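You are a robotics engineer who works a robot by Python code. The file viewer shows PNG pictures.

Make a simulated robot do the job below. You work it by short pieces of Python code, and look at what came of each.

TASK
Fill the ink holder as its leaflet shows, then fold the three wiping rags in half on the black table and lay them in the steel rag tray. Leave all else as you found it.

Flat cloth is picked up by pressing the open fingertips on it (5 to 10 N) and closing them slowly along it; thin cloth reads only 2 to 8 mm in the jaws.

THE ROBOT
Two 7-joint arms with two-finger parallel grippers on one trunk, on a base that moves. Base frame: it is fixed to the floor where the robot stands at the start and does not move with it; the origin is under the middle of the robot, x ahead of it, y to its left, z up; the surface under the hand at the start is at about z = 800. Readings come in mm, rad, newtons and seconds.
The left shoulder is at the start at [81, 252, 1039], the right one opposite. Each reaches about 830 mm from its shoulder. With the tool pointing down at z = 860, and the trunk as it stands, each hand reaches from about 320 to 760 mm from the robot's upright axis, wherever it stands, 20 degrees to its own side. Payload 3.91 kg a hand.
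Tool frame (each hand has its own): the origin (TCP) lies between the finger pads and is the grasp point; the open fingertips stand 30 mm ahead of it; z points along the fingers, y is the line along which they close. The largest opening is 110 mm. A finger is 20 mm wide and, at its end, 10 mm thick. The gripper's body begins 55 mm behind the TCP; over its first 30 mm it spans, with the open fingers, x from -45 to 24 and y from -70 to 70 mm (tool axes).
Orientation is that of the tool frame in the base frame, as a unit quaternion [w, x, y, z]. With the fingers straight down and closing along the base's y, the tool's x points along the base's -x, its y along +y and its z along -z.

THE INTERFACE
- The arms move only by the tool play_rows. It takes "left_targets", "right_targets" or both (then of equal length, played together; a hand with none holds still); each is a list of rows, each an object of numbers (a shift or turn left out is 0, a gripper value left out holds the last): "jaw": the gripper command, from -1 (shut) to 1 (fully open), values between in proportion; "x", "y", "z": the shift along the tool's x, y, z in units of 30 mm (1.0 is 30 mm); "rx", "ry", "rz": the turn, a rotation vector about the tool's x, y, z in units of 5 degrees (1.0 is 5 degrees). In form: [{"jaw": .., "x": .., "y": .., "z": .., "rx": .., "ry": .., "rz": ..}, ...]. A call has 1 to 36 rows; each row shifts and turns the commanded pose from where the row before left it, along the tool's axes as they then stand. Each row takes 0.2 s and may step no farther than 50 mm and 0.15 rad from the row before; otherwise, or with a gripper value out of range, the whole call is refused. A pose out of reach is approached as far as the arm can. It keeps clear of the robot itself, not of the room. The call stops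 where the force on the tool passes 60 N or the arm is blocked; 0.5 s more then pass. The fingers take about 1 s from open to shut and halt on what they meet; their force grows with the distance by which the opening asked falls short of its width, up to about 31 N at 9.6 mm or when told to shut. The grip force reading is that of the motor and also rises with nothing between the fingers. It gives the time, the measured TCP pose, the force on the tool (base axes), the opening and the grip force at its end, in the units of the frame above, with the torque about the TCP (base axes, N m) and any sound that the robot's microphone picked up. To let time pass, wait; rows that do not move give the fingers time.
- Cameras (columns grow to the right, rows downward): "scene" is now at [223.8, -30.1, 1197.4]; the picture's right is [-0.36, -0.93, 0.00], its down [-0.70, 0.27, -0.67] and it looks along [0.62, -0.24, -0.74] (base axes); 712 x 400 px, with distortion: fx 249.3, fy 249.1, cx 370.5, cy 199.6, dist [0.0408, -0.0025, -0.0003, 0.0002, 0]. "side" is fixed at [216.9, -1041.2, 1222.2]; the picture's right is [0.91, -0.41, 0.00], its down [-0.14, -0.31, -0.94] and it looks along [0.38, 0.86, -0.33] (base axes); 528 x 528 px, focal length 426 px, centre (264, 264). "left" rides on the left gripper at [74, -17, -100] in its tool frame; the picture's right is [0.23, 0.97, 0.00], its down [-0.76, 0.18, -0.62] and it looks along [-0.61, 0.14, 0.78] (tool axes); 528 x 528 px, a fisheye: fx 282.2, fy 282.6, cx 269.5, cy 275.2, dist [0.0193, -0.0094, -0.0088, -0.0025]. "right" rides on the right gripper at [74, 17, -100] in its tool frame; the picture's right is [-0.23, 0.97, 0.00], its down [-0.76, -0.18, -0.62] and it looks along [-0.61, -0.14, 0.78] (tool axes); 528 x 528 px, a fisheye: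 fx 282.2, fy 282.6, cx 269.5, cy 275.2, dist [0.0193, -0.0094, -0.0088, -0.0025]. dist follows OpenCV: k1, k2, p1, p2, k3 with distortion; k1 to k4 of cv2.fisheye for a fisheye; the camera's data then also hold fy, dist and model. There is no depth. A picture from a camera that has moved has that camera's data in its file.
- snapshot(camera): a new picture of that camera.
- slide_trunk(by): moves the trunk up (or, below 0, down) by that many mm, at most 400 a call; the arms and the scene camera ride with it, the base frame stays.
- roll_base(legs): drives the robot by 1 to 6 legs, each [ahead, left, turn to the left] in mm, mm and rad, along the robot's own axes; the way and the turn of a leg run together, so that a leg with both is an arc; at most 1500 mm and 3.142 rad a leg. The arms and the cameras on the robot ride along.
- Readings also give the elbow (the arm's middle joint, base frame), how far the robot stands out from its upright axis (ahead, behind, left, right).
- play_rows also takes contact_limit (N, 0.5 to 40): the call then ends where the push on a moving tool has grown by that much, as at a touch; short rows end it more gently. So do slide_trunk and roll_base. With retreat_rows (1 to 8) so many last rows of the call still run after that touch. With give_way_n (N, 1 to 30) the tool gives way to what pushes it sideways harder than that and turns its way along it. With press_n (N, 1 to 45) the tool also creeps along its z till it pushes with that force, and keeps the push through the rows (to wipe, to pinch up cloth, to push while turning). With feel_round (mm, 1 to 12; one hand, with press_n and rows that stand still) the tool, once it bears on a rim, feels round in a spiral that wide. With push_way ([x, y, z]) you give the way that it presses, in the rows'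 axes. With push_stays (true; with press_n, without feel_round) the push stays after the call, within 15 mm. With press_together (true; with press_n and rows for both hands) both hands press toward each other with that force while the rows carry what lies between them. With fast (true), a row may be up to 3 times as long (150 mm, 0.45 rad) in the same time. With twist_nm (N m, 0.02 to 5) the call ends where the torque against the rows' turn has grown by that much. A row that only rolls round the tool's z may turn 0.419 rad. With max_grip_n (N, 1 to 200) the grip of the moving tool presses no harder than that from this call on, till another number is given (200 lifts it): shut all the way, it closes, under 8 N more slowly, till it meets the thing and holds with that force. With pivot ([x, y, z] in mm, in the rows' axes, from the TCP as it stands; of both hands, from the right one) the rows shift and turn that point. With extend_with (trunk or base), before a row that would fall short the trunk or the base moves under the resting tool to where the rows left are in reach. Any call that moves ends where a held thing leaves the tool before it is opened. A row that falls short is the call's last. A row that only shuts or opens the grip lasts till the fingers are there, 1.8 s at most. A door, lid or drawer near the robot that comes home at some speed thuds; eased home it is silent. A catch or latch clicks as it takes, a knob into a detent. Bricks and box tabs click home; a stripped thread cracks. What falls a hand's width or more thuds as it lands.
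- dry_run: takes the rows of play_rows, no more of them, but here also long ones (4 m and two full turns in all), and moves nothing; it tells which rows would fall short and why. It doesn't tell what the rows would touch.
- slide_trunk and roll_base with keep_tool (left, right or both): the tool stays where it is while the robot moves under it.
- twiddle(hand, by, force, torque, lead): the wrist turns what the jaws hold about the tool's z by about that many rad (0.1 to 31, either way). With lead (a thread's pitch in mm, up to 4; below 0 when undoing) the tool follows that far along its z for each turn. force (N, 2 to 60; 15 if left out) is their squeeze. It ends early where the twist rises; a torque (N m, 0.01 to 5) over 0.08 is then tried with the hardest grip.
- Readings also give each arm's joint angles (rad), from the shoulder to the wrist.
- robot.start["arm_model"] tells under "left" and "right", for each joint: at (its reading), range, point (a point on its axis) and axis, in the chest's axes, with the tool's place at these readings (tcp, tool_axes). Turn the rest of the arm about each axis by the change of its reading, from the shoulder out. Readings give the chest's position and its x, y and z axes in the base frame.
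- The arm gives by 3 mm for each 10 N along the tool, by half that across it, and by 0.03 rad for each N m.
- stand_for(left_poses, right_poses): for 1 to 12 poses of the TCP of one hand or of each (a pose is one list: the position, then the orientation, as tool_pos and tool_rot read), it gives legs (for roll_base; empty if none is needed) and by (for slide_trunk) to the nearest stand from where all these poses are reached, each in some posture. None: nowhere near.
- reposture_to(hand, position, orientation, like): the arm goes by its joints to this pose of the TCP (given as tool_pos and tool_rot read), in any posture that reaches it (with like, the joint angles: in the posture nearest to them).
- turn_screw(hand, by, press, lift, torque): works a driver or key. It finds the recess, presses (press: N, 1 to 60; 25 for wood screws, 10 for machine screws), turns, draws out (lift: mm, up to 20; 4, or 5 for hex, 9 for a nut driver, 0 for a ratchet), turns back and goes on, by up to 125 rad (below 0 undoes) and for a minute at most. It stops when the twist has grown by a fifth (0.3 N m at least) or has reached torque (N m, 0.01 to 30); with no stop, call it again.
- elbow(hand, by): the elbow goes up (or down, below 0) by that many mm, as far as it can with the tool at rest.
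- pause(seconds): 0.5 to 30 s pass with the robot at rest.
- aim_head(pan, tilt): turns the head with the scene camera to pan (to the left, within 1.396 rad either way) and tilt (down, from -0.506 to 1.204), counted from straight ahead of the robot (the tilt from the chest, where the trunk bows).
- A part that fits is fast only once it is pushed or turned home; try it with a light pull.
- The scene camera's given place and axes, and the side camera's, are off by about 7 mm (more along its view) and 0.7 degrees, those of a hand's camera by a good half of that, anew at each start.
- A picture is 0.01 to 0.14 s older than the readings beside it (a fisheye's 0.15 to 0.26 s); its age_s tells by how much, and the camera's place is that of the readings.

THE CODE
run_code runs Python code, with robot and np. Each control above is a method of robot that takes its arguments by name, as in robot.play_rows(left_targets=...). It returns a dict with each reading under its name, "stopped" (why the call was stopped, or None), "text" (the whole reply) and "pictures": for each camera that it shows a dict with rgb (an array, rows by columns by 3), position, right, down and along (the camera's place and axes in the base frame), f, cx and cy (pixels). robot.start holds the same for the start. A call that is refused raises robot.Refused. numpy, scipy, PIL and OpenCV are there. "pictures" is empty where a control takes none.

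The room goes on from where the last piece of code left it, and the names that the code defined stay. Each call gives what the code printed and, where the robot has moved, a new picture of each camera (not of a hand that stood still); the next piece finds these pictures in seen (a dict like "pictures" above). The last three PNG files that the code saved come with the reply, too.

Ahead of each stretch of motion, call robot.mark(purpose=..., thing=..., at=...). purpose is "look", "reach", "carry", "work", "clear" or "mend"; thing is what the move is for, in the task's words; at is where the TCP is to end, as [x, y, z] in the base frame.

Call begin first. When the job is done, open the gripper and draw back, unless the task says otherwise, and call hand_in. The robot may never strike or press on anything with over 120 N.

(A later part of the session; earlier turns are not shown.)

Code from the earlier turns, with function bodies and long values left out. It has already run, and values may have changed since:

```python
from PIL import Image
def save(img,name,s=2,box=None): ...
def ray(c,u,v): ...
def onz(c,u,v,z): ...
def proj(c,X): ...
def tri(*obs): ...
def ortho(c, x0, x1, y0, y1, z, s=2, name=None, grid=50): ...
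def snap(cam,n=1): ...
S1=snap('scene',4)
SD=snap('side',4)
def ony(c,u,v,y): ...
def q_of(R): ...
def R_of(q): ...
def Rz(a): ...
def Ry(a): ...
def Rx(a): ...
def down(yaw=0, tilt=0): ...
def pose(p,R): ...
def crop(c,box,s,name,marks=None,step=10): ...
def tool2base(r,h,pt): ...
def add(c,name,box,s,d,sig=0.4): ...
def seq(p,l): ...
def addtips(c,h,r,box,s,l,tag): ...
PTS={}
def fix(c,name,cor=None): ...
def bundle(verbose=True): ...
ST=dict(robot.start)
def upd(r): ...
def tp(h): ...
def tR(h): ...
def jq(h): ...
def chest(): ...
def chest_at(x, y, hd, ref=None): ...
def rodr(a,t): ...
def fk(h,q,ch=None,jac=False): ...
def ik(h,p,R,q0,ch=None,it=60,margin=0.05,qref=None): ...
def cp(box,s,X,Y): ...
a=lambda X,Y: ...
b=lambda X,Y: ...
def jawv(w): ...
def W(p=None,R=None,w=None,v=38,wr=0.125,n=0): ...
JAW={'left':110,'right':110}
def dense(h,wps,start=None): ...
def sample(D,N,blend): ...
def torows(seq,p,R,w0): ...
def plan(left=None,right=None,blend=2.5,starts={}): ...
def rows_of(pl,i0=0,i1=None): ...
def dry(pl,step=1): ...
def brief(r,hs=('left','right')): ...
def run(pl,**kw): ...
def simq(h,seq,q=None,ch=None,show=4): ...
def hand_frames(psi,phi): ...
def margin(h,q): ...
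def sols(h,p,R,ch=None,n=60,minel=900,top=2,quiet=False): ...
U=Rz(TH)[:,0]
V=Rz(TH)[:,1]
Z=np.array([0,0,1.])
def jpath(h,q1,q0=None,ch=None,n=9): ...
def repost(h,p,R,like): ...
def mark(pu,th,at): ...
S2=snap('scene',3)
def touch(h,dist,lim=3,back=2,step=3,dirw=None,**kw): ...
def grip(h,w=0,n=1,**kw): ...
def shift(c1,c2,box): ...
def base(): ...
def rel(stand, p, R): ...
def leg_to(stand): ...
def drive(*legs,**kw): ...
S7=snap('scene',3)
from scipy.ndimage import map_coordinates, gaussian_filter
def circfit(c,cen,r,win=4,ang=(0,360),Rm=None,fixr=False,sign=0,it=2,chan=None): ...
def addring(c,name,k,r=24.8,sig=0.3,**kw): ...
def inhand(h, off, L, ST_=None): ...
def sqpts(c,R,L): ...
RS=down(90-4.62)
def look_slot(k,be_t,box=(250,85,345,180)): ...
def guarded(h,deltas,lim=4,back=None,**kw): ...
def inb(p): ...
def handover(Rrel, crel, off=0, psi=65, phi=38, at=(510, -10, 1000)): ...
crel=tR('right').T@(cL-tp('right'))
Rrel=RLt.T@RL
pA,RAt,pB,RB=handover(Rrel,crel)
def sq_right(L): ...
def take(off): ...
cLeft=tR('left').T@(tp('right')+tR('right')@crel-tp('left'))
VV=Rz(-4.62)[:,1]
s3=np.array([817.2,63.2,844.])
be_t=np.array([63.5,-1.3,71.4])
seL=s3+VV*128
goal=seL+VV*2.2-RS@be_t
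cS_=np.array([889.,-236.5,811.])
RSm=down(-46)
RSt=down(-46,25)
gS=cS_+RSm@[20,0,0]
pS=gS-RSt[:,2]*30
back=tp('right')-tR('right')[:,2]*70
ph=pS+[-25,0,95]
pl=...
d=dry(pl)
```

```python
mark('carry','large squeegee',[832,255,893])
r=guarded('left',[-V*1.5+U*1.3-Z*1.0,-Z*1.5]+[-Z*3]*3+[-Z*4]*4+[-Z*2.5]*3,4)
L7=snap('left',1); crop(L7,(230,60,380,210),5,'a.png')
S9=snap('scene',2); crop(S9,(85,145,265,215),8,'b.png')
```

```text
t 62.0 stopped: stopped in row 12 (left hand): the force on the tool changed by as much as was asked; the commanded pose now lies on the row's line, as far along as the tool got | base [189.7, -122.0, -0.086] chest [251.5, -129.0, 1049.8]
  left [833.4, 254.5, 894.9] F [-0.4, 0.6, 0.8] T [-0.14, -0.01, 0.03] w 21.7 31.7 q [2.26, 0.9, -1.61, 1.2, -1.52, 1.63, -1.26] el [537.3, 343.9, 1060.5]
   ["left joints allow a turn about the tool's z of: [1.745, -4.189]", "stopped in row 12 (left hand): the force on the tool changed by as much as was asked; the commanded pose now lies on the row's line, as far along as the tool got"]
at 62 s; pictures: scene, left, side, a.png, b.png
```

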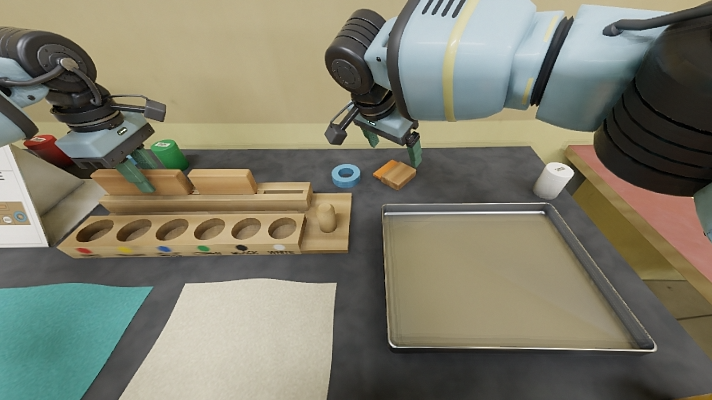

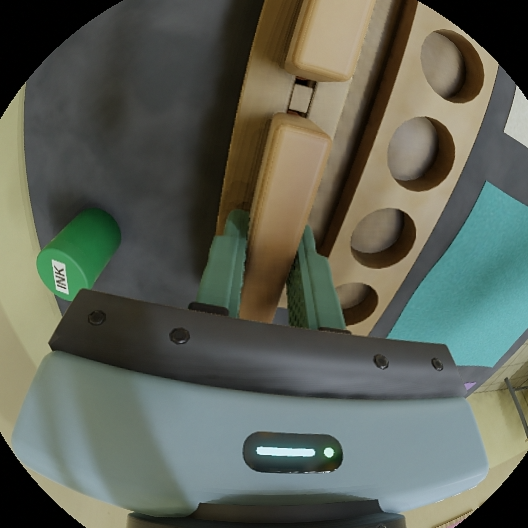

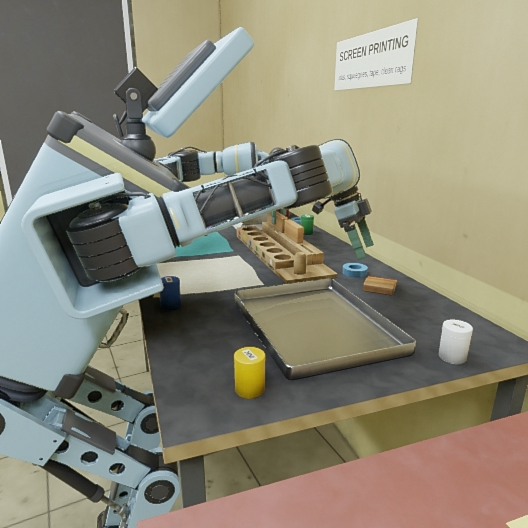

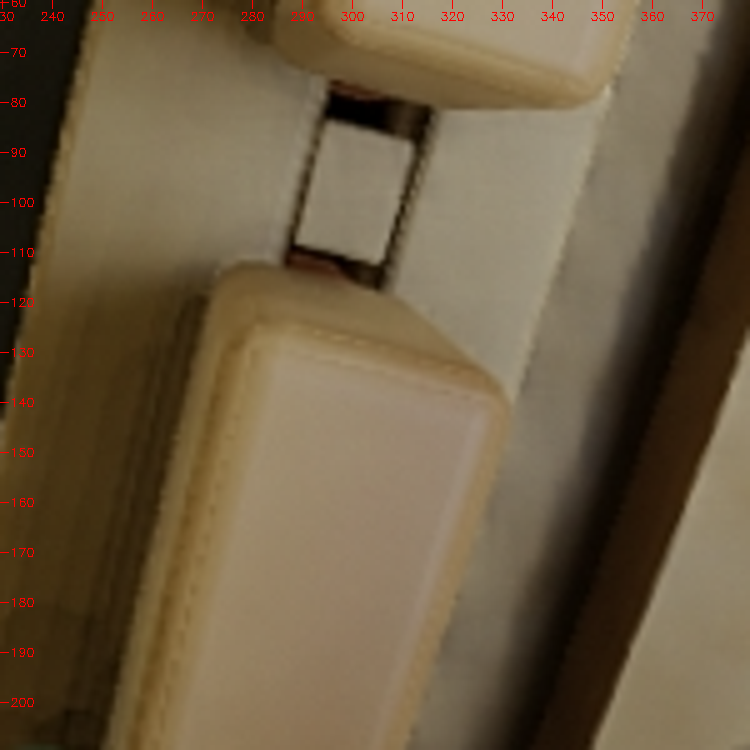

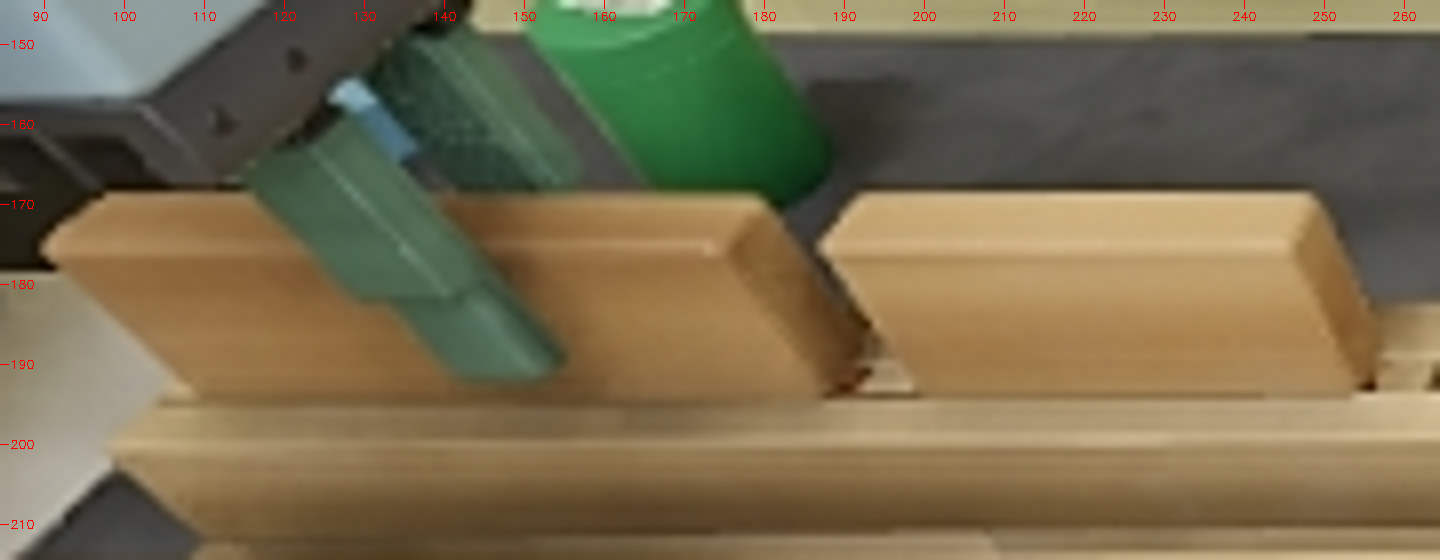

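```python
mark('clear','large squeegee',tp('left')+[0,0,60])
r=grip('left',46)
cS_=np.array([893.,-232.6,811.])
gS=cS_+RSm@[20,0,0]; gS[2]=807.4; pS=gS-RSt[:,2]*30
Rrel=RSt.T@RSm; crel=RSt.T@(cS_-pS)
pA,RAt,pB,RB=handover(Rrel,crel,-5,at=(510,10,1000))
pw=pB-RB[:,2]*100+[0,60,0]
pl=plan(left=[W(tp('left')+[0,0,60],v=22),W(pw,RB,50)],right=[W(pS+[-8,0,45],RSt,v=14),W(pS,v=8)])
o=simq('left',pl['left']);o2=simq('right',pl['right']);d=dry(pl)
pl2=plan(right=[W(pS+[-20,0,80],v=30),W((pS+pA)/2+[0,-30,50],down(50,30),wr=.14),W(pA,RAt,wr=.14)],starts={'right':(pS,RSt,0)}); simq('right',pl2['right'],o2[-1][0])
def handpts(p,R,w=60):
    l=[(0,s*(w/2+8),z) for s in(-1,1) for z in(25,0,-25,-50)]+[(x,y,z) for x in(-30,10) for y in(-55,0,55) for z in(-70,-100)]+[(0,0,-140),(0,0,-190),(80,0,-105)]
    return p+np.array(l,float)@R.T
HL=handpts(pw,RB)
for p,R,w in pl2['right']: print(round(np.linalg.norm(handpts(p,R,75)[:,None]-HL,axis=2).min()),end=' ')
if 'short' not in d['text']:
    mark('reach','small squeegee',pS)
    r=run(pl)
    R7=snap('right',1); crop(R7,(140,120,420,340),4,'a.png',proj(fix(R7,'right'),sqpts(cS_,RSm,75)))
```

```text
t 62.6 stopped: None | base [189.7, -122.0, -0.086] chest [251.6, -129.0, 1049.8]
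  left [833.4, 254.1, 894.7] F [0.4, -0.5, -0.1] T [0.02, -0.02, 0.0] w 45.4 0.1 q [2.26, 0.9, -1.62, 1.2, -1.52, 1.63, -1.26] el [537.3, 343.9, 1060.5]
   ["left joints allow a turn about the tool's z of: [1.745, -4.189]"]
left maxerr 0.2 min margin 0.06 end q [2.48, 0.61, -1.43, 1.27, -0.76, 1.71, 0.45] elbow [ 576.2  262.3 1135.7]
right maxerr 0.2 min margin 0.29 end q [2.24, -0.11, -1.92, 0.8, 1.44, -1.4, 1.66] elbow [ 578.6 -344.2 1056.2]
dry 16 rows: every row is in reach
right maxerr 0.1 min margin 0.3 end q [2.06, 0.58, -1.18, 1.64, 2.09, -1.11, -1.93] elbow [ 525.8 -564.8 1021.1]
166 154 138 127 123 126 132 141 146 144 145 144 143 145 150 154 156 160 165 172 180 182 182 176 166 153 141 129 120 114 113 t 66.3 stopped: None | base [189.7, -122.0, -0.086] chest [251.5, -129.0, 1050.1]
  left [733.1, -19.6, 1107.1] F [0.1, -0.7, 0.2] T [0.01, -0.02, 0.0] w 50.0 0.0 q [2.55, 0.62, -1.56, 1.28, -0.68, 1.67, 0.4] el [565.3, 267.7, 1151.9]
  right [870.1, -208.4, 836.1] F [0.2, 0.5, 0.4] T [-0.03, -0.01, -0.03] w 96.5 0.1 q [2.22, -0.12, -1.89, 0.78, 1.42, -1.42, 1.65] el [576.5, -341.6, 1052.3]
   ["left joints allow a turn about the tool's z of: [3.665, -2.967]", "right joints allow a turn about the tool's z of: [1.396, -4.538]"]
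  err left [-2.9  1.4  0.3] [-0.23, -0.02, -0.22]
  err right [-0.2  0.7  1.5] [-0.07, 0.16, -0.23]
at 66 s; pictures: scene, right, left, side, a.png
```

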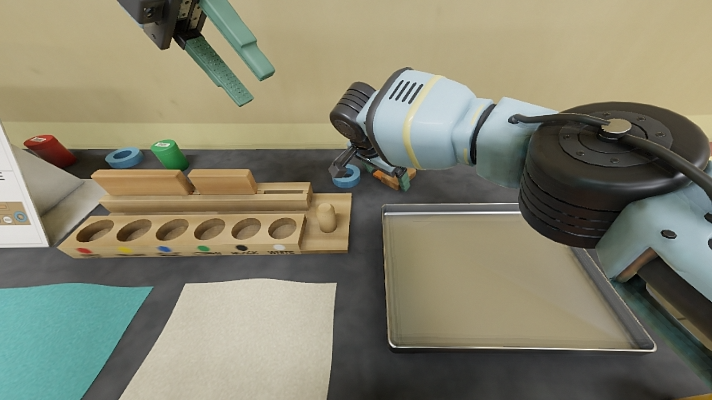

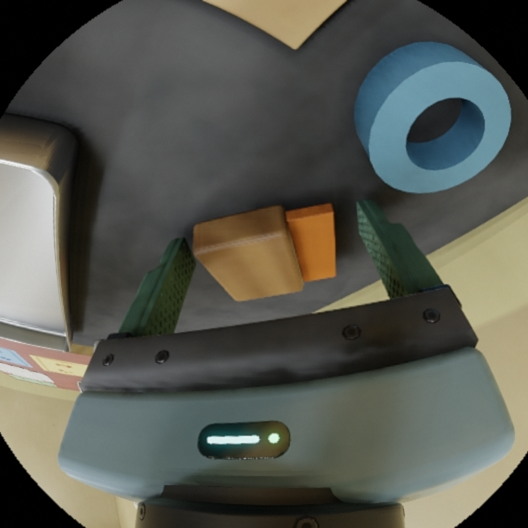

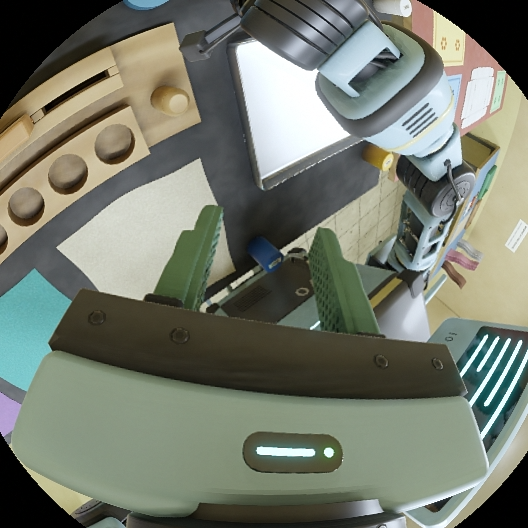

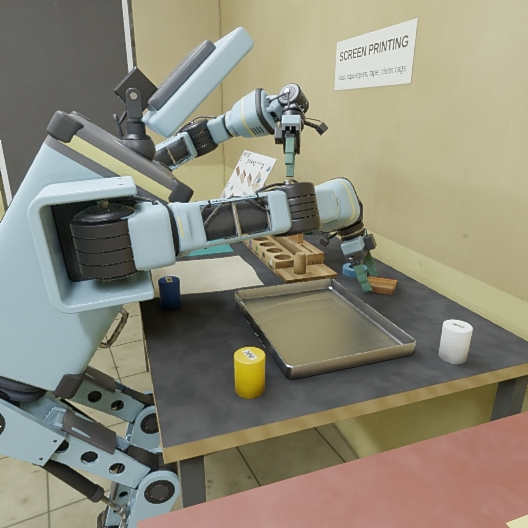

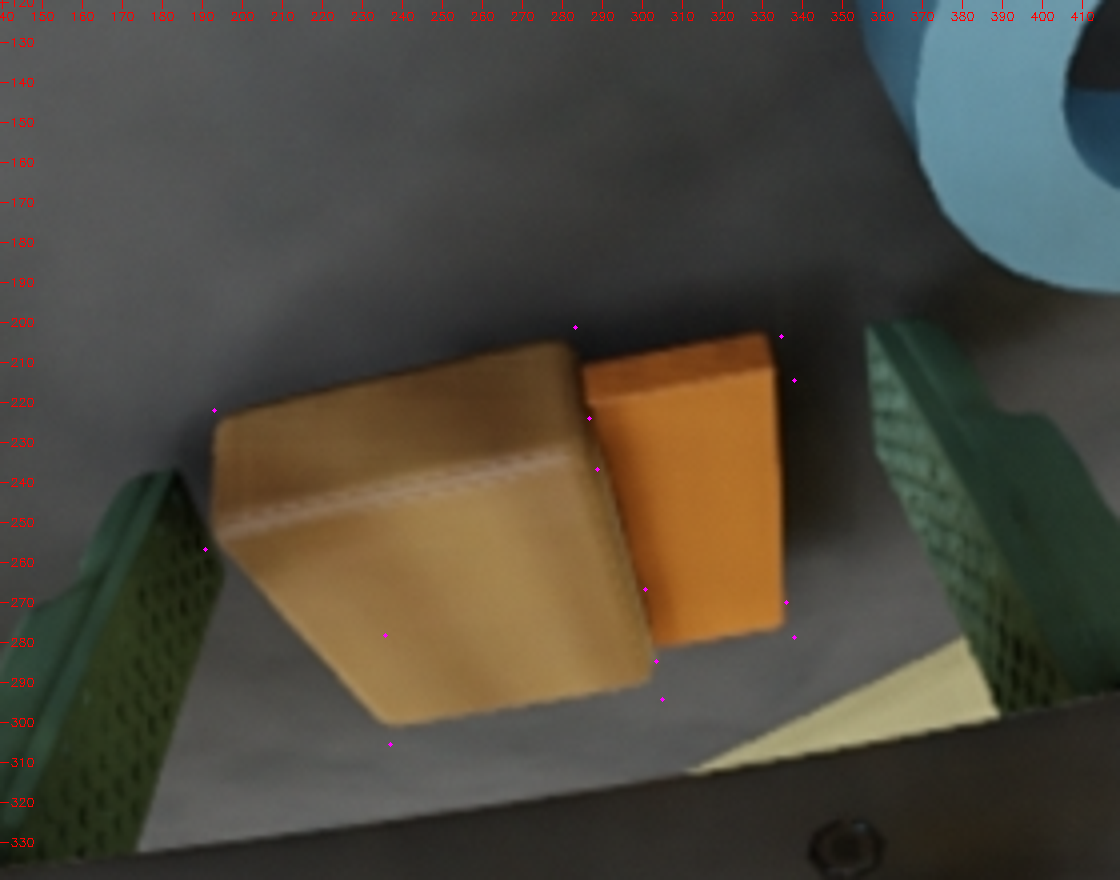

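```python
d=tR('right').T@np.array([0,0,-1.5])/30
r=upd(robot.play_rows(right_targets=[dict(x=float(d[0]),y=float(d[1]),z=float(d[2])),dict(jaw=-1)])); JAW['right']=0; brief(r,['right'])
R8=snap('right',1)
crel=tR('right').T@(cS_+RSm@[0.8,0,0.8]-tp('right')); crel[1]=0
pA,RAt,pB,RB=handover(Rrel,crel,-5,at=(510,10,1000))
p0=tp('right')
pl=plan(right=[W(p0+[-20,0,80],v=28),W((p0+pA)/2+[0,-30,50],down(50,30),wr=.14),W(pA,RAt,wr=.14)],left=[W(n=22),W(pB-RB[:,2]*85,RB,n=8)])
d=dry(pl)
if 'short' not in d['text'] and ST['right_gripper_width']>70:
    mark('carry','small squeegee',pA)
    r=run(pl)
    R9=snap('right',1); L8=snap('left',2); S10=snap('scene',2)
    a1=crop(R8,(140,120,420,340),2.5,None); a2=crop(R9,(140,120,420,340),2.5,None); Image.fromarray(np.hstack([a1,a2])).save('a.png')
    crop(L8,(160,60,440,340),3.5,'b.png',proj(fix(L8,'left'),sq_right(75)))
    crop(S10,(260,50,520,260),4,'c.png',proj(fix(S10,'scene'),sq_right(75)))
```

```text
t 67.5 stopped: None | base [189.7, -122.0, -0.086] chest [251.6, -129.0, 1050.1]
  right [870.3, -207.6, 833.8] F [1.0, 0.3, 0.4] T [0.0, -0.02, 0.01] w 75.1 30.6 q [2.22, -0.12, -1.89, 0.78, 1.41, -1.42, 1.66] el [576.5, -341.6, 1052.3]
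   ["right joints allow a turn about the tool's z of: [1.396, -4.538]"]
dry 33 rows: every row is in reach
t 74.6 stopped: None | base [189.7, -122.0, -0.086] chest [251.5, -129.0, 1050.4]
  left [731.4, -89.2, 1094.6] F [-0.3, -0.3, -1.3] T [-0.02, 0.02, 0.01] w 50.0 0.0 q [2.52, 0.48, -1.55, 1.26, -0.7, 1.57, 0.46] el [587.6, 224.6, 1154.2]
  right [715.4, -190.6, 1012.9] F [0.7, -0.6, -0.5] T [0.0, -0.04, -0.01] w 75.1 31.0 q [2.04, 0.58, -1.17, 1.64, 2.09, -1.11, -1.94] el [529.7, -564.4, 1018.6]
   ["left joints allow a turn about the tool's z of: [3.665, -2.967]", "right joints allow a turn about the tool's z of: [5.411, -1.047]"]
  err left [ 0.  -0.1 -0.4] [-0.23, -0.02, -0.22]
  err right [-2.6 -2.2 -1.6] [0.43, -0.14, 0.27]
at 75 s; pictures: scene, right, left, side, a.png, b.png, c.png
```

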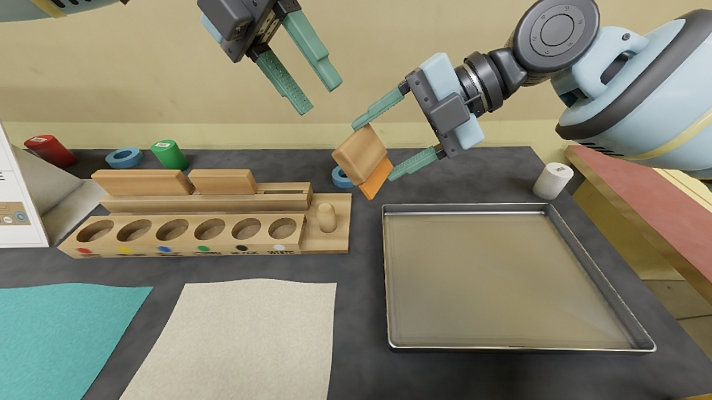

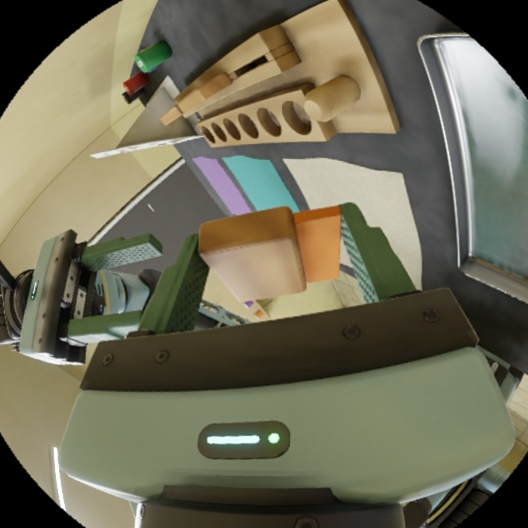

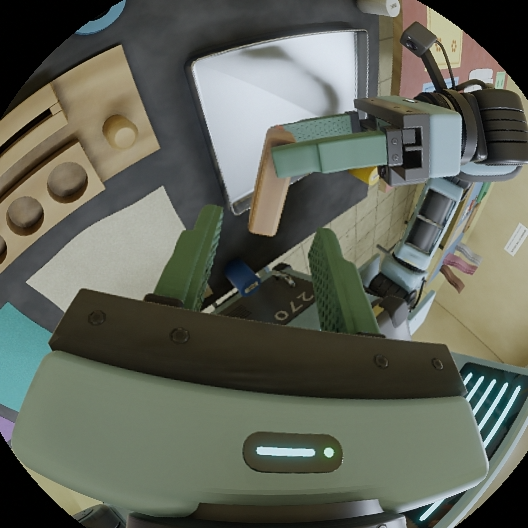

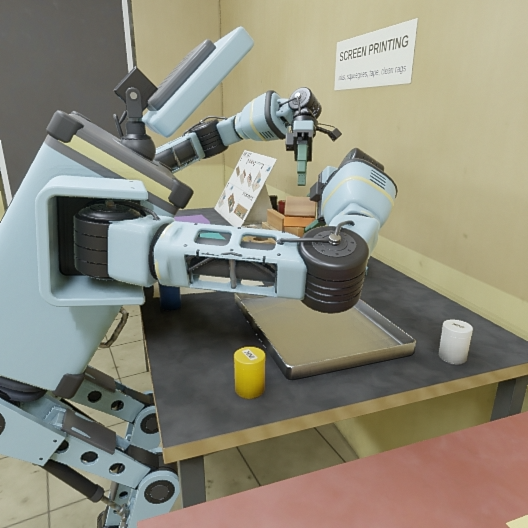

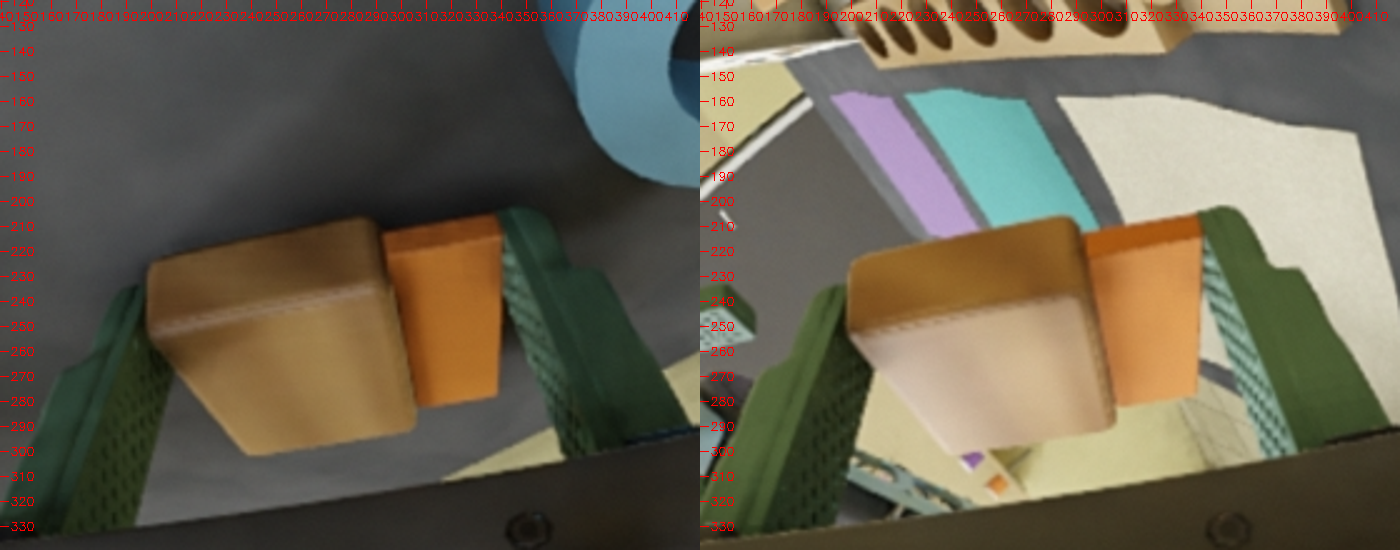

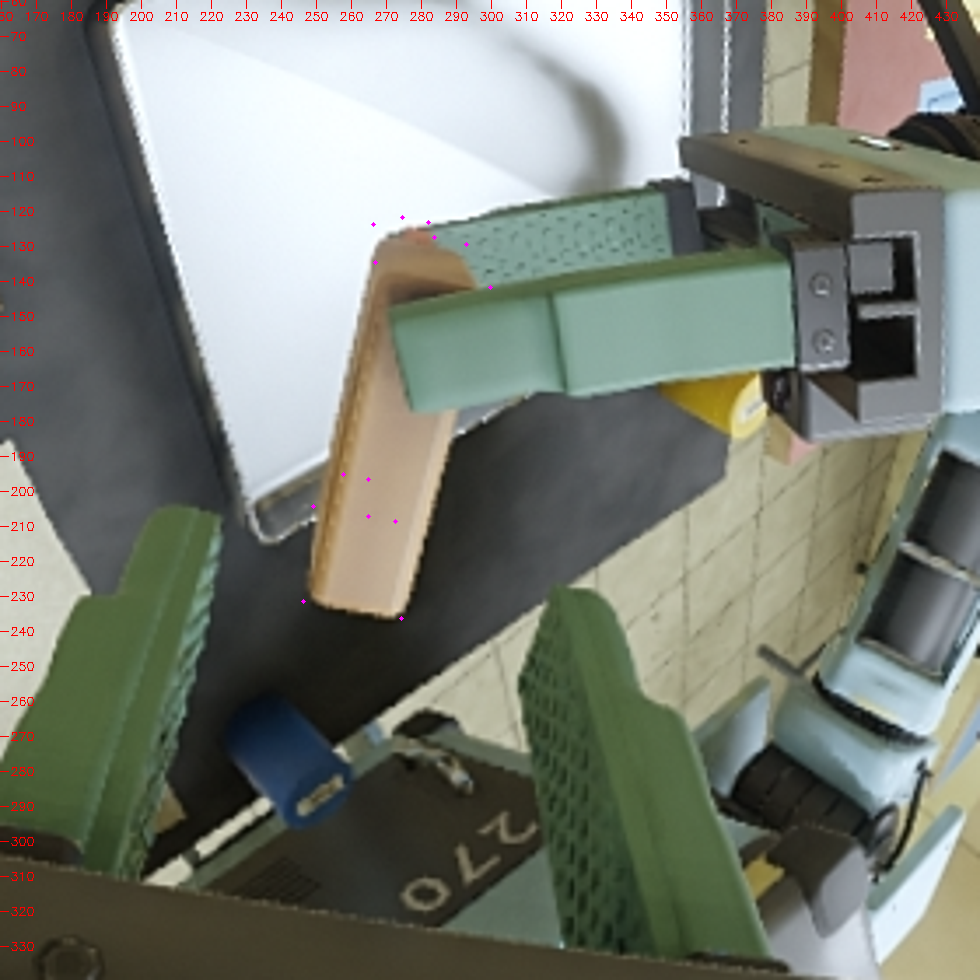

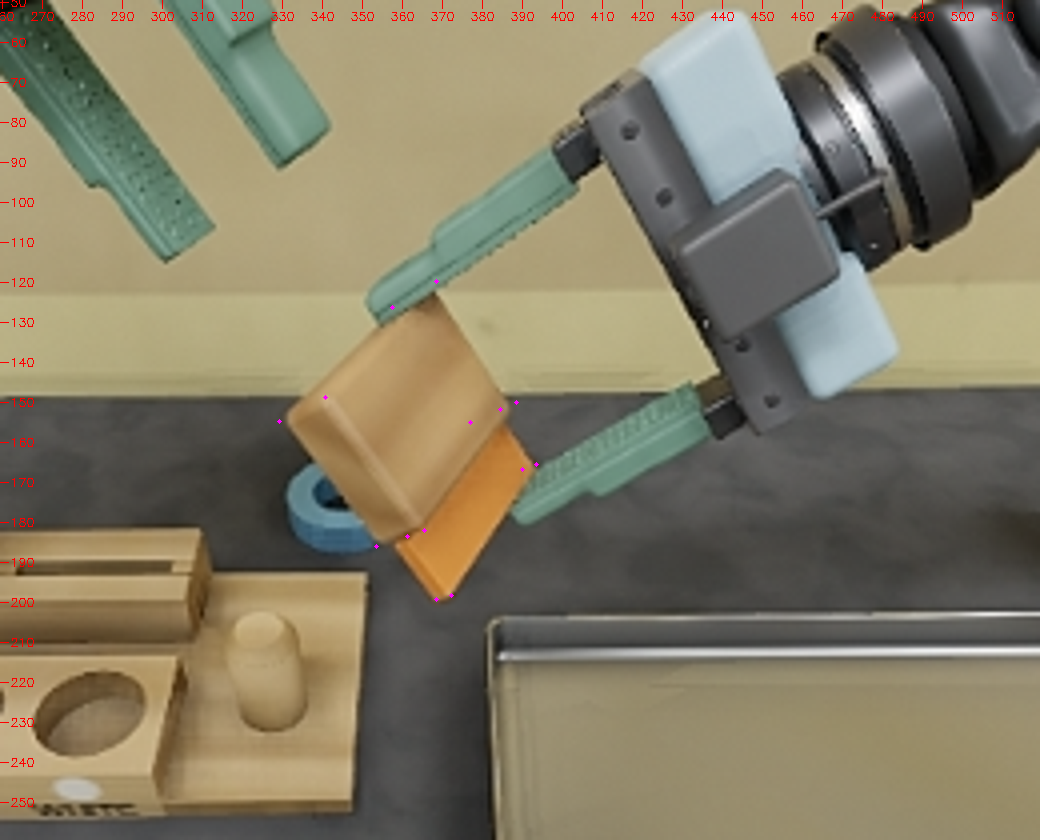

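```python
mark('reach','small squeegee',pB)
r=take(-9)
cLeft=tR('left').T@(tp('right')+tR('right')@crel-tp('left')); print(cLeft)
if r and not r['stopped'] and abs(cLeft[1])<4 and np.linalg.norm(r['left_wrist_force'])<4:
    mark('carry','small squeegee',[813,20,893])
    r=grip('left',0); 
    assert 18<ST['left_gripper_width']<25
    r=grip('right',96)
    be_t=np.array([cLeft[0]+35.5,-1.3,71.4]); seS=s3-VV*93.2
    goal=seS+VV*2.2-RS@be_t; print(goal)
    back=tp('right')-tR('right')[:,2]*70
    pW=PTS['white'].copy(); print(pW)
    pl=plan(right=[W(back,v=24),W([pW[0],pW[1],935],down(70),76)],left=[W(n=5),W(goal+[-15,-25,75],RS),W(goal+[0,-3,45],v=22),W(goal+[0,0,7],v=16),W(n=1)])
    simq('right',pl['right']);simq('left',pl['left']);d=dry(pl)
    if 'short' not in d['text']:
        r=run(pl)
        L9=look_slot(seS,be_t,(240,95,335,190)); S11=snap('scene',2); crop(S11,(220,145,340,215),10,'b.png')
```

```text
dry 8 rows: every row is in reach
t 76.5 stopped: None | base [189.7, -122.0, -0.086] chest [251.6, -129.0, 1050.1]
  left [699.4, -135.6, 1026.5] F [0.7, 0.1, 0.0] T [0.02, 0.01, 0.02] w 45.8 0.0 q [2.46, 0.48, -1.61, 1.49, -0.76, 1.34, 0.56] el [593.4, 223.8, 1129.8]
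   ["left joints allow a turn about the tool's z of: [3.84, -2.967]"]
  err left [ 0.7 -0.5  0.2] [0.32, 0.13, 0.31]
t 76.5 stopped: None | base [189.7, -122.0, -0.086] chest [251.6, -129.0, 1050.1]
  right [715.5, -190.8, 1013.0] F [0.2, -0.2, -0.2] T [-0.04, 0.03, -0.01] w 75.1 31.2 q [2.04, 0.58, -1.17, 1.64, 2.09, -1.11, -1.94] el [529.7, -564.4, 1018.6]
   ["left joints allow a turn about the tool's z of: [3.84, -2.967]"]
[ 8.4  0.1 35.1]
t 77.3 stopped: None | base [189.7, -122.0, -0.086] chest [251.6, -129.0, 1050.1]
  left [699.2, -136.0, 1026.7] F [-1.6, -1.7, 0.7] T [-0.06, 0.02, -0.06] w 21.4 30.7 q [2.46, 0.48, -1.61, 1.49, -0.76, 1.33, 0.56] el [593.4, 223.8, 1129.8]
   ["left joints allow a turn about the tool's z of: [3.84, -2.967]"]
t 78.0 stopped: None | base [189.7, -122.0, -0.086] chest [251.6, -129.0, 1050.1]
  right [716.4, -190.0, 1014.6] F [-0.7, 0.4, 0.3] T [-0.01, -0.02, 0.0] w 96.5 0.1 q [2.04, 0.58, -1.17, 1.64, 2.09, -1.11, -1.93] el [524.5, -564.0, 1017.8]
   ["right joints allow a turn about the tool's z of: [5.411, -1.047]"]
[812.1  16.3 915.4]
[ 804.5 -559.1  865.2]
right maxerr 0.2 min margin 0.31 end q [2.33, 0.7, -1.61, 0.99, 1.64, -1.7, -1.01] elbow [ 500.5 -594.5 1084.2]
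left maxerr 0.3 min margin 0.3 end q [2.39, 0.53, -1.73, 1.35, -1.36, 1.58, -0.76] elbow [ 596.   236.6 1104.7]
dry 24 rows: every row is in reach
t 83.3 stopped: None | base [189.7, -122.0, -0.086] chest [251.6, -129.0, 1052.1]
  left [812.4, 16.0, 920.0] F [0.0, -0.4, 1.1] T [0.0, 0.0, -0.02] w 21.4 31.3 q [2.39, 0.52, -1.74, 1.35, -1.36, 1.56, -0.76] el [595.4, 236.3, 1105.4]
  right [807.7, -560.5, 935.8] F [-0.1, -0.4, 0.1] T [-0.01, 0.0, 0.05] w 75.9 0.0 q [2.32, 0.69, -1.61, 0.98, 1.64, -1.69, -1.02] el [502.6, -592.0, 1084.9]
   ["left joints allow a turn about the tool's z of: [2.269, -3.84]", "right joints allow a turn about the tool's z of: [4.014, -1.92]"]
  err left [ 0.3 -0.3 -2.4] [-0.08, 0.08, -0.0]
  err right [ 3.2 -1.4  0.8] [-0.15, -0.38, 0.21]
blade end - slot end  u,v,z 0.2 1.8 4.7
at 83 s; pictures: scene, right, left, side, a.png, b.png
```

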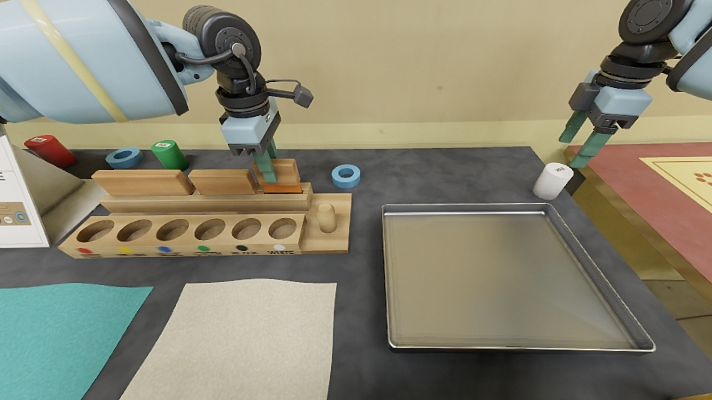

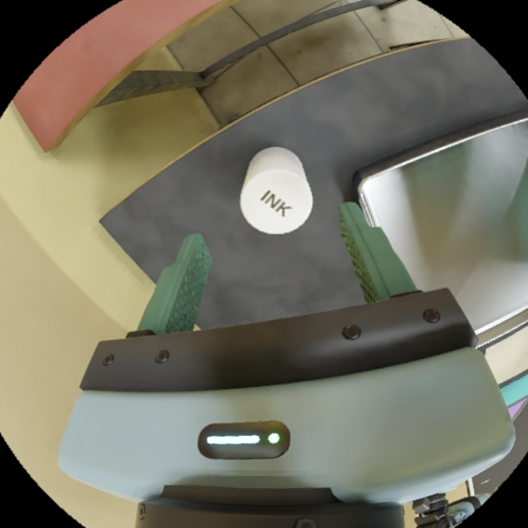

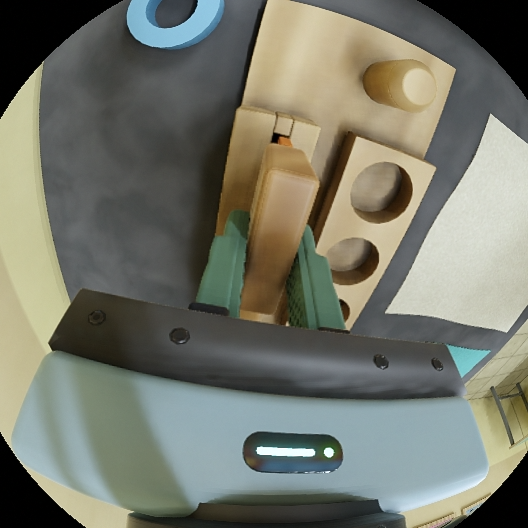

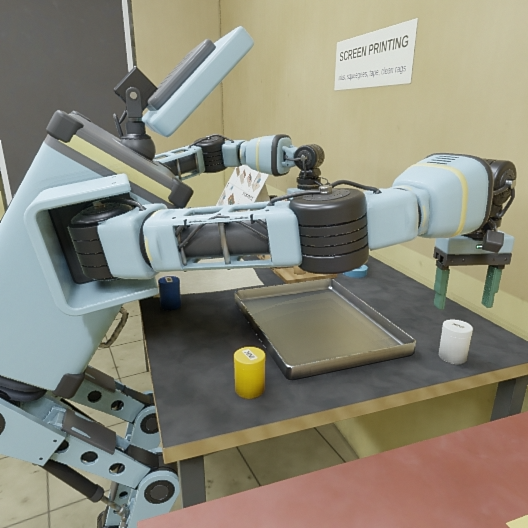

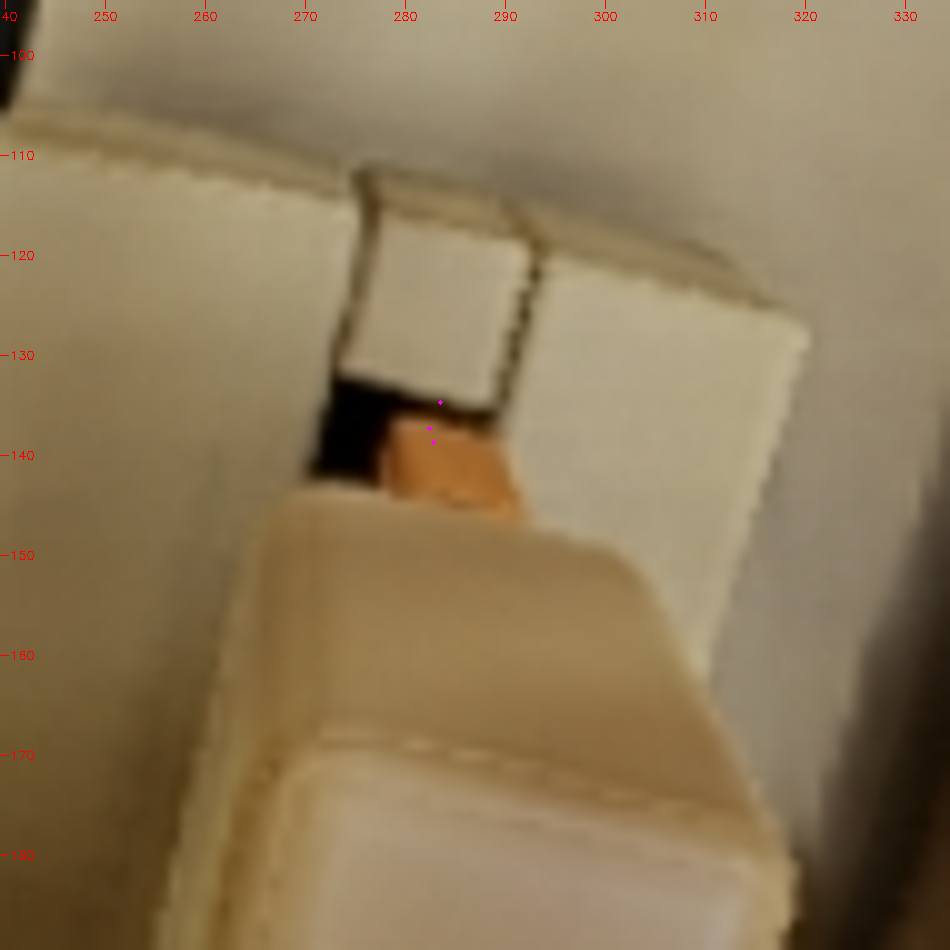

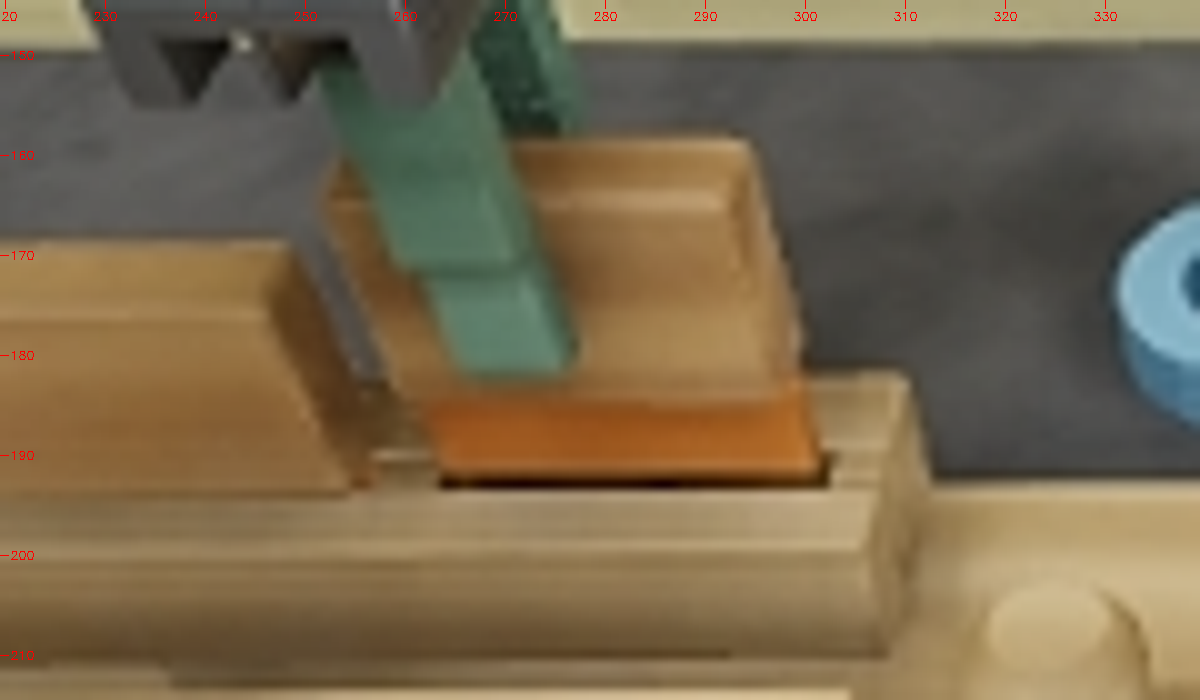

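```python
r=guarded('left',[U*2.0-Z*0.6,-Z*1.2]+[-Z*3]*3+[-Z*4]*4+[-Z*2.5]*3,4)
S9=snap('scene',2); crop(S9,(85,145,345,215),5,'b.png')
R11=snap('right',3); R11c=fix(R11,'right')
for z in(864,866,868): print(z,circfit(R11c,[805,-559,z],24,win=6,sign=-1,ang=(-40,190),it=3))
print(circfit(R11c,[805,-559,800],24,win=6,sign=-1,ang=(200,310),it=3,fixr=True))
def ring(c,r,n=36,Rm=np.eye(3)): a=np.linspace(0,2*np.pi,n,endpoint=False); return np.array(c)+r*np.stack([np.cos(a),np.sin(a),0*a],1)@Rm.T
crop(R11,(200,120,360,260),6,'a.png',proj(R11c,np.vstack([ring([804.5,-559,866],24),ring([804.5,-559,800],24)])))
```

```text
t 86.2 stopped: stopped in row 12 (left hand): the force on the tool changed by as much as was asked; the commanded pose now lies on the row's line, as far along as the tool got | base [189.7, -122.0, -0.086] chest [251.5, -129.1, 1052.1]
  left [813.7, 15.3, 894.5] F [0.0, 0.6, 0.6] T [-0.03, 0.0, 0.0] w 21.4 30.5 q [2.35, 0.52, -1.75, 1.35, -1.39, 1.52, -0.76] el [597.0, 233.3, 1091.5]
   ["left joints allow a turn about the tool's z of: [2.094, -3.84]", "stopped in row 12 (left hand): the force on the tool changed by as much as was asked; the commanded pose now lies on the row's line, as far along as the tool got"]
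864 (array([ 804., -561.,  864.]), np.float64(24.389358695643303), 0.1067978143245566)
866 (array([ 803.6, -561.7,  866. ]), np.float64(24.11741637007355), 0.10028138577603987)
868 (array([ 803.1, -562.5,  868. ]), np.float64(23.834300195966613), 0.10256032344830376)
(array([ 804.4, -560.5,  800. ]), 24, 0.10416535502100821)
at 86 s; pictures: scene, left, side, b.png, a.png
```

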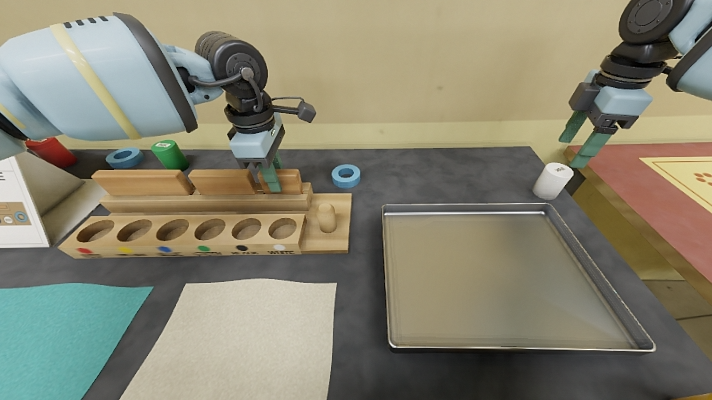

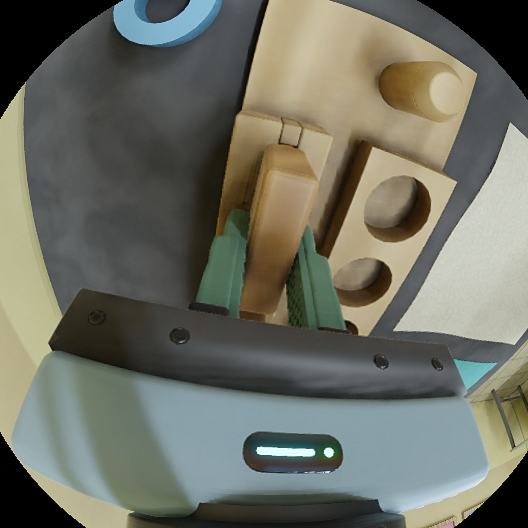

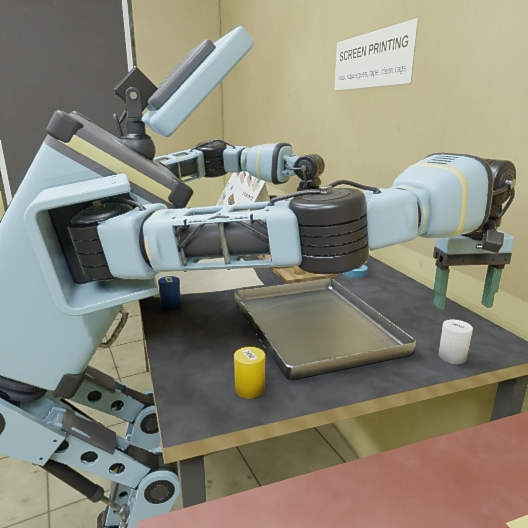

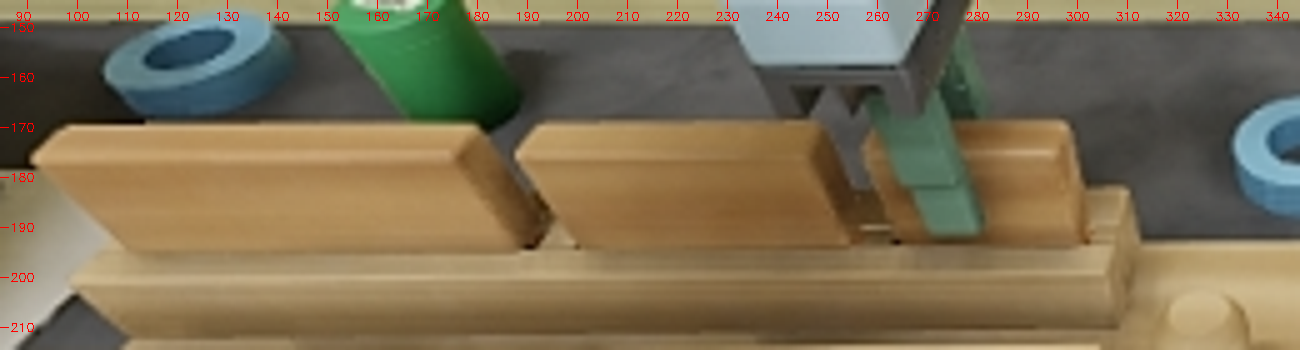

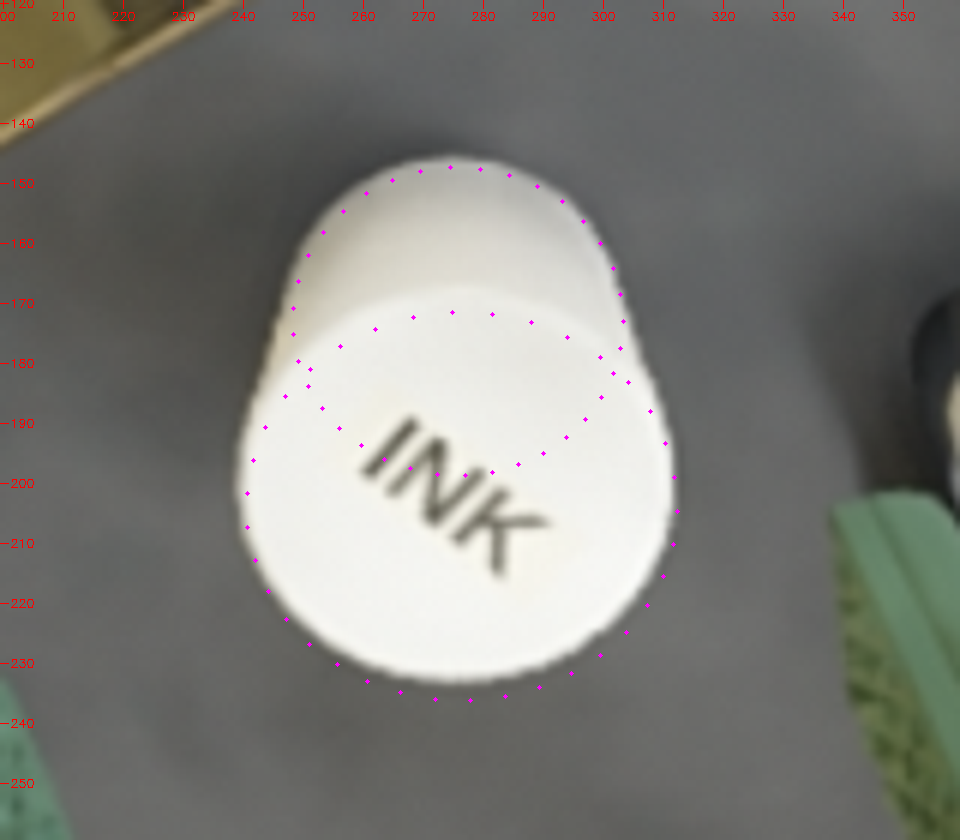

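```python
def uvz(p): p=np.array(p,float); return np.array([p@U,p@V,p[2]])
def xyz(u,v,z): return U*u+V*v+Z*z
def dado(c,col,r0,r1):
    g=c['rgb'][r0:r1,col-8:col+8].astype(float).mean(1); s=g[:,1]-g[:,0]*0.6; d=np.diff(gaussian_filter(s,0.7)); j=d.argmax(); w=np.clip(d[j-2:j+3],0,None); return r0+(np.arange(j-2,j+3)*w).sum()/w.sum()+.5
ls=[]
for c,col,r0,r1 in[(S2,330,75,100),(S2,450,78,104),(S7,330,110,135),(S7,440,110,135)]:
    row=dado(c,col,r0,r1); cc=fix(c,'scene'); d=ray(cc,col,row); ls.append((uvz(cc['position']),uvz(d))); print(row)
A=np.array([[-d[2],d[0]] for p,d in ls]); b=np.array([-d[2]*p[0]+d[0]*p[2] for p,d in ls]); print('dado u,z',np.linalg.lstsq(A,b,rcond=None)[0])
print('wall foot',uvz(onz(R11c,222,127,0)),uvz(onz(R11c,205,92,0)),'table corner',uvz(onz(R11c,100,220,800)))
S1c=fix(S1,'scene');SDc=fix(SD,'side');S2c=fix(S2,'scene');S7c=fix(S7,'scene')
print('top R',uvz(tri((S1c,1012/2.5,240/2.5),(SDc,220+683/12,140+230/12),(S2c,1295/7,15+87/7))[0]),'top L',uvz(tri((S1c,772/2.5,203/2.5),(SDc,220+297/12,140+120/12))[0]))
print('foot R',uvz(onz(S2c,1450/7,15+1063/7,800)),'foot L',uvz(onz(S2c,296/7,15+1000/7,800)),'rear foot',uvz(onz(S7c,20+425/4,30+594/4,800)),'strut foot',uvz(onz(S7c,20+260/4,30+607/4,800)))
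print('strut top',uvz(ony(SDc,220+540/12,140+525/12,405)))
for k in('red','green','tape2','tape1','blue','yellow','h0','h5'): print(k,uvz(PTS[k]))
d=ray(SDc,220+640/12,140+668/12)
print('black',uvz(onz(SDc,220+635/12,140+670/12,865)), 'table left', uvz(onz(S1c,408/2.5,503/2.5,800)))
print('door wall',uvz(onz(SDc,35,299,0)),uvz(onz(SDc,130,289,0)),uvz(onz(S1c,450/2.5,578/2.5,0)))
crop(R9,(80,20,240,170),8,'a.png')
```

```text
89.75691183105431
92.35353522580107
122.65623045451876
121.47748162475966
dado u,z [1053.7  865.6]
wall foot [1051.5 -504.8    0. ] [1034.6 -648.9    0. ] table corner [1030.3 -546.1  800. ]
top R [ 862.6  478.  1062.6] top L [ 862.7  896.5 1062.1]
foot R [712.8 480.6 800. ] foot L [714.3 905.5 800. ] rear foot [904.4 480.4 800. ] strut foot [892.9 564.  800. ]
strut top [814.9 472.6 975.4]
red [969.7 673.7 865.5]
green [949.  383.5 867.1]
tape2 [977.9 525.6 819.7]
tape1 [903.9 -44.3 817.5]
blue [ 384.3 -104.   864.6]
yellow [ 465.1 -467.1  865. ]
h0 [724.4 390.  832.7]
h5 [724.6  59.8 832.4]
black [966.4 798.5 865. ] table left [313.8 940.3 800. ]
door wall [-323.7 2038.6    0. ] [ 306.5 2019.     0. ] [ 426.3 2053.5    0. ]
at 86 s; pictures: a.png
```

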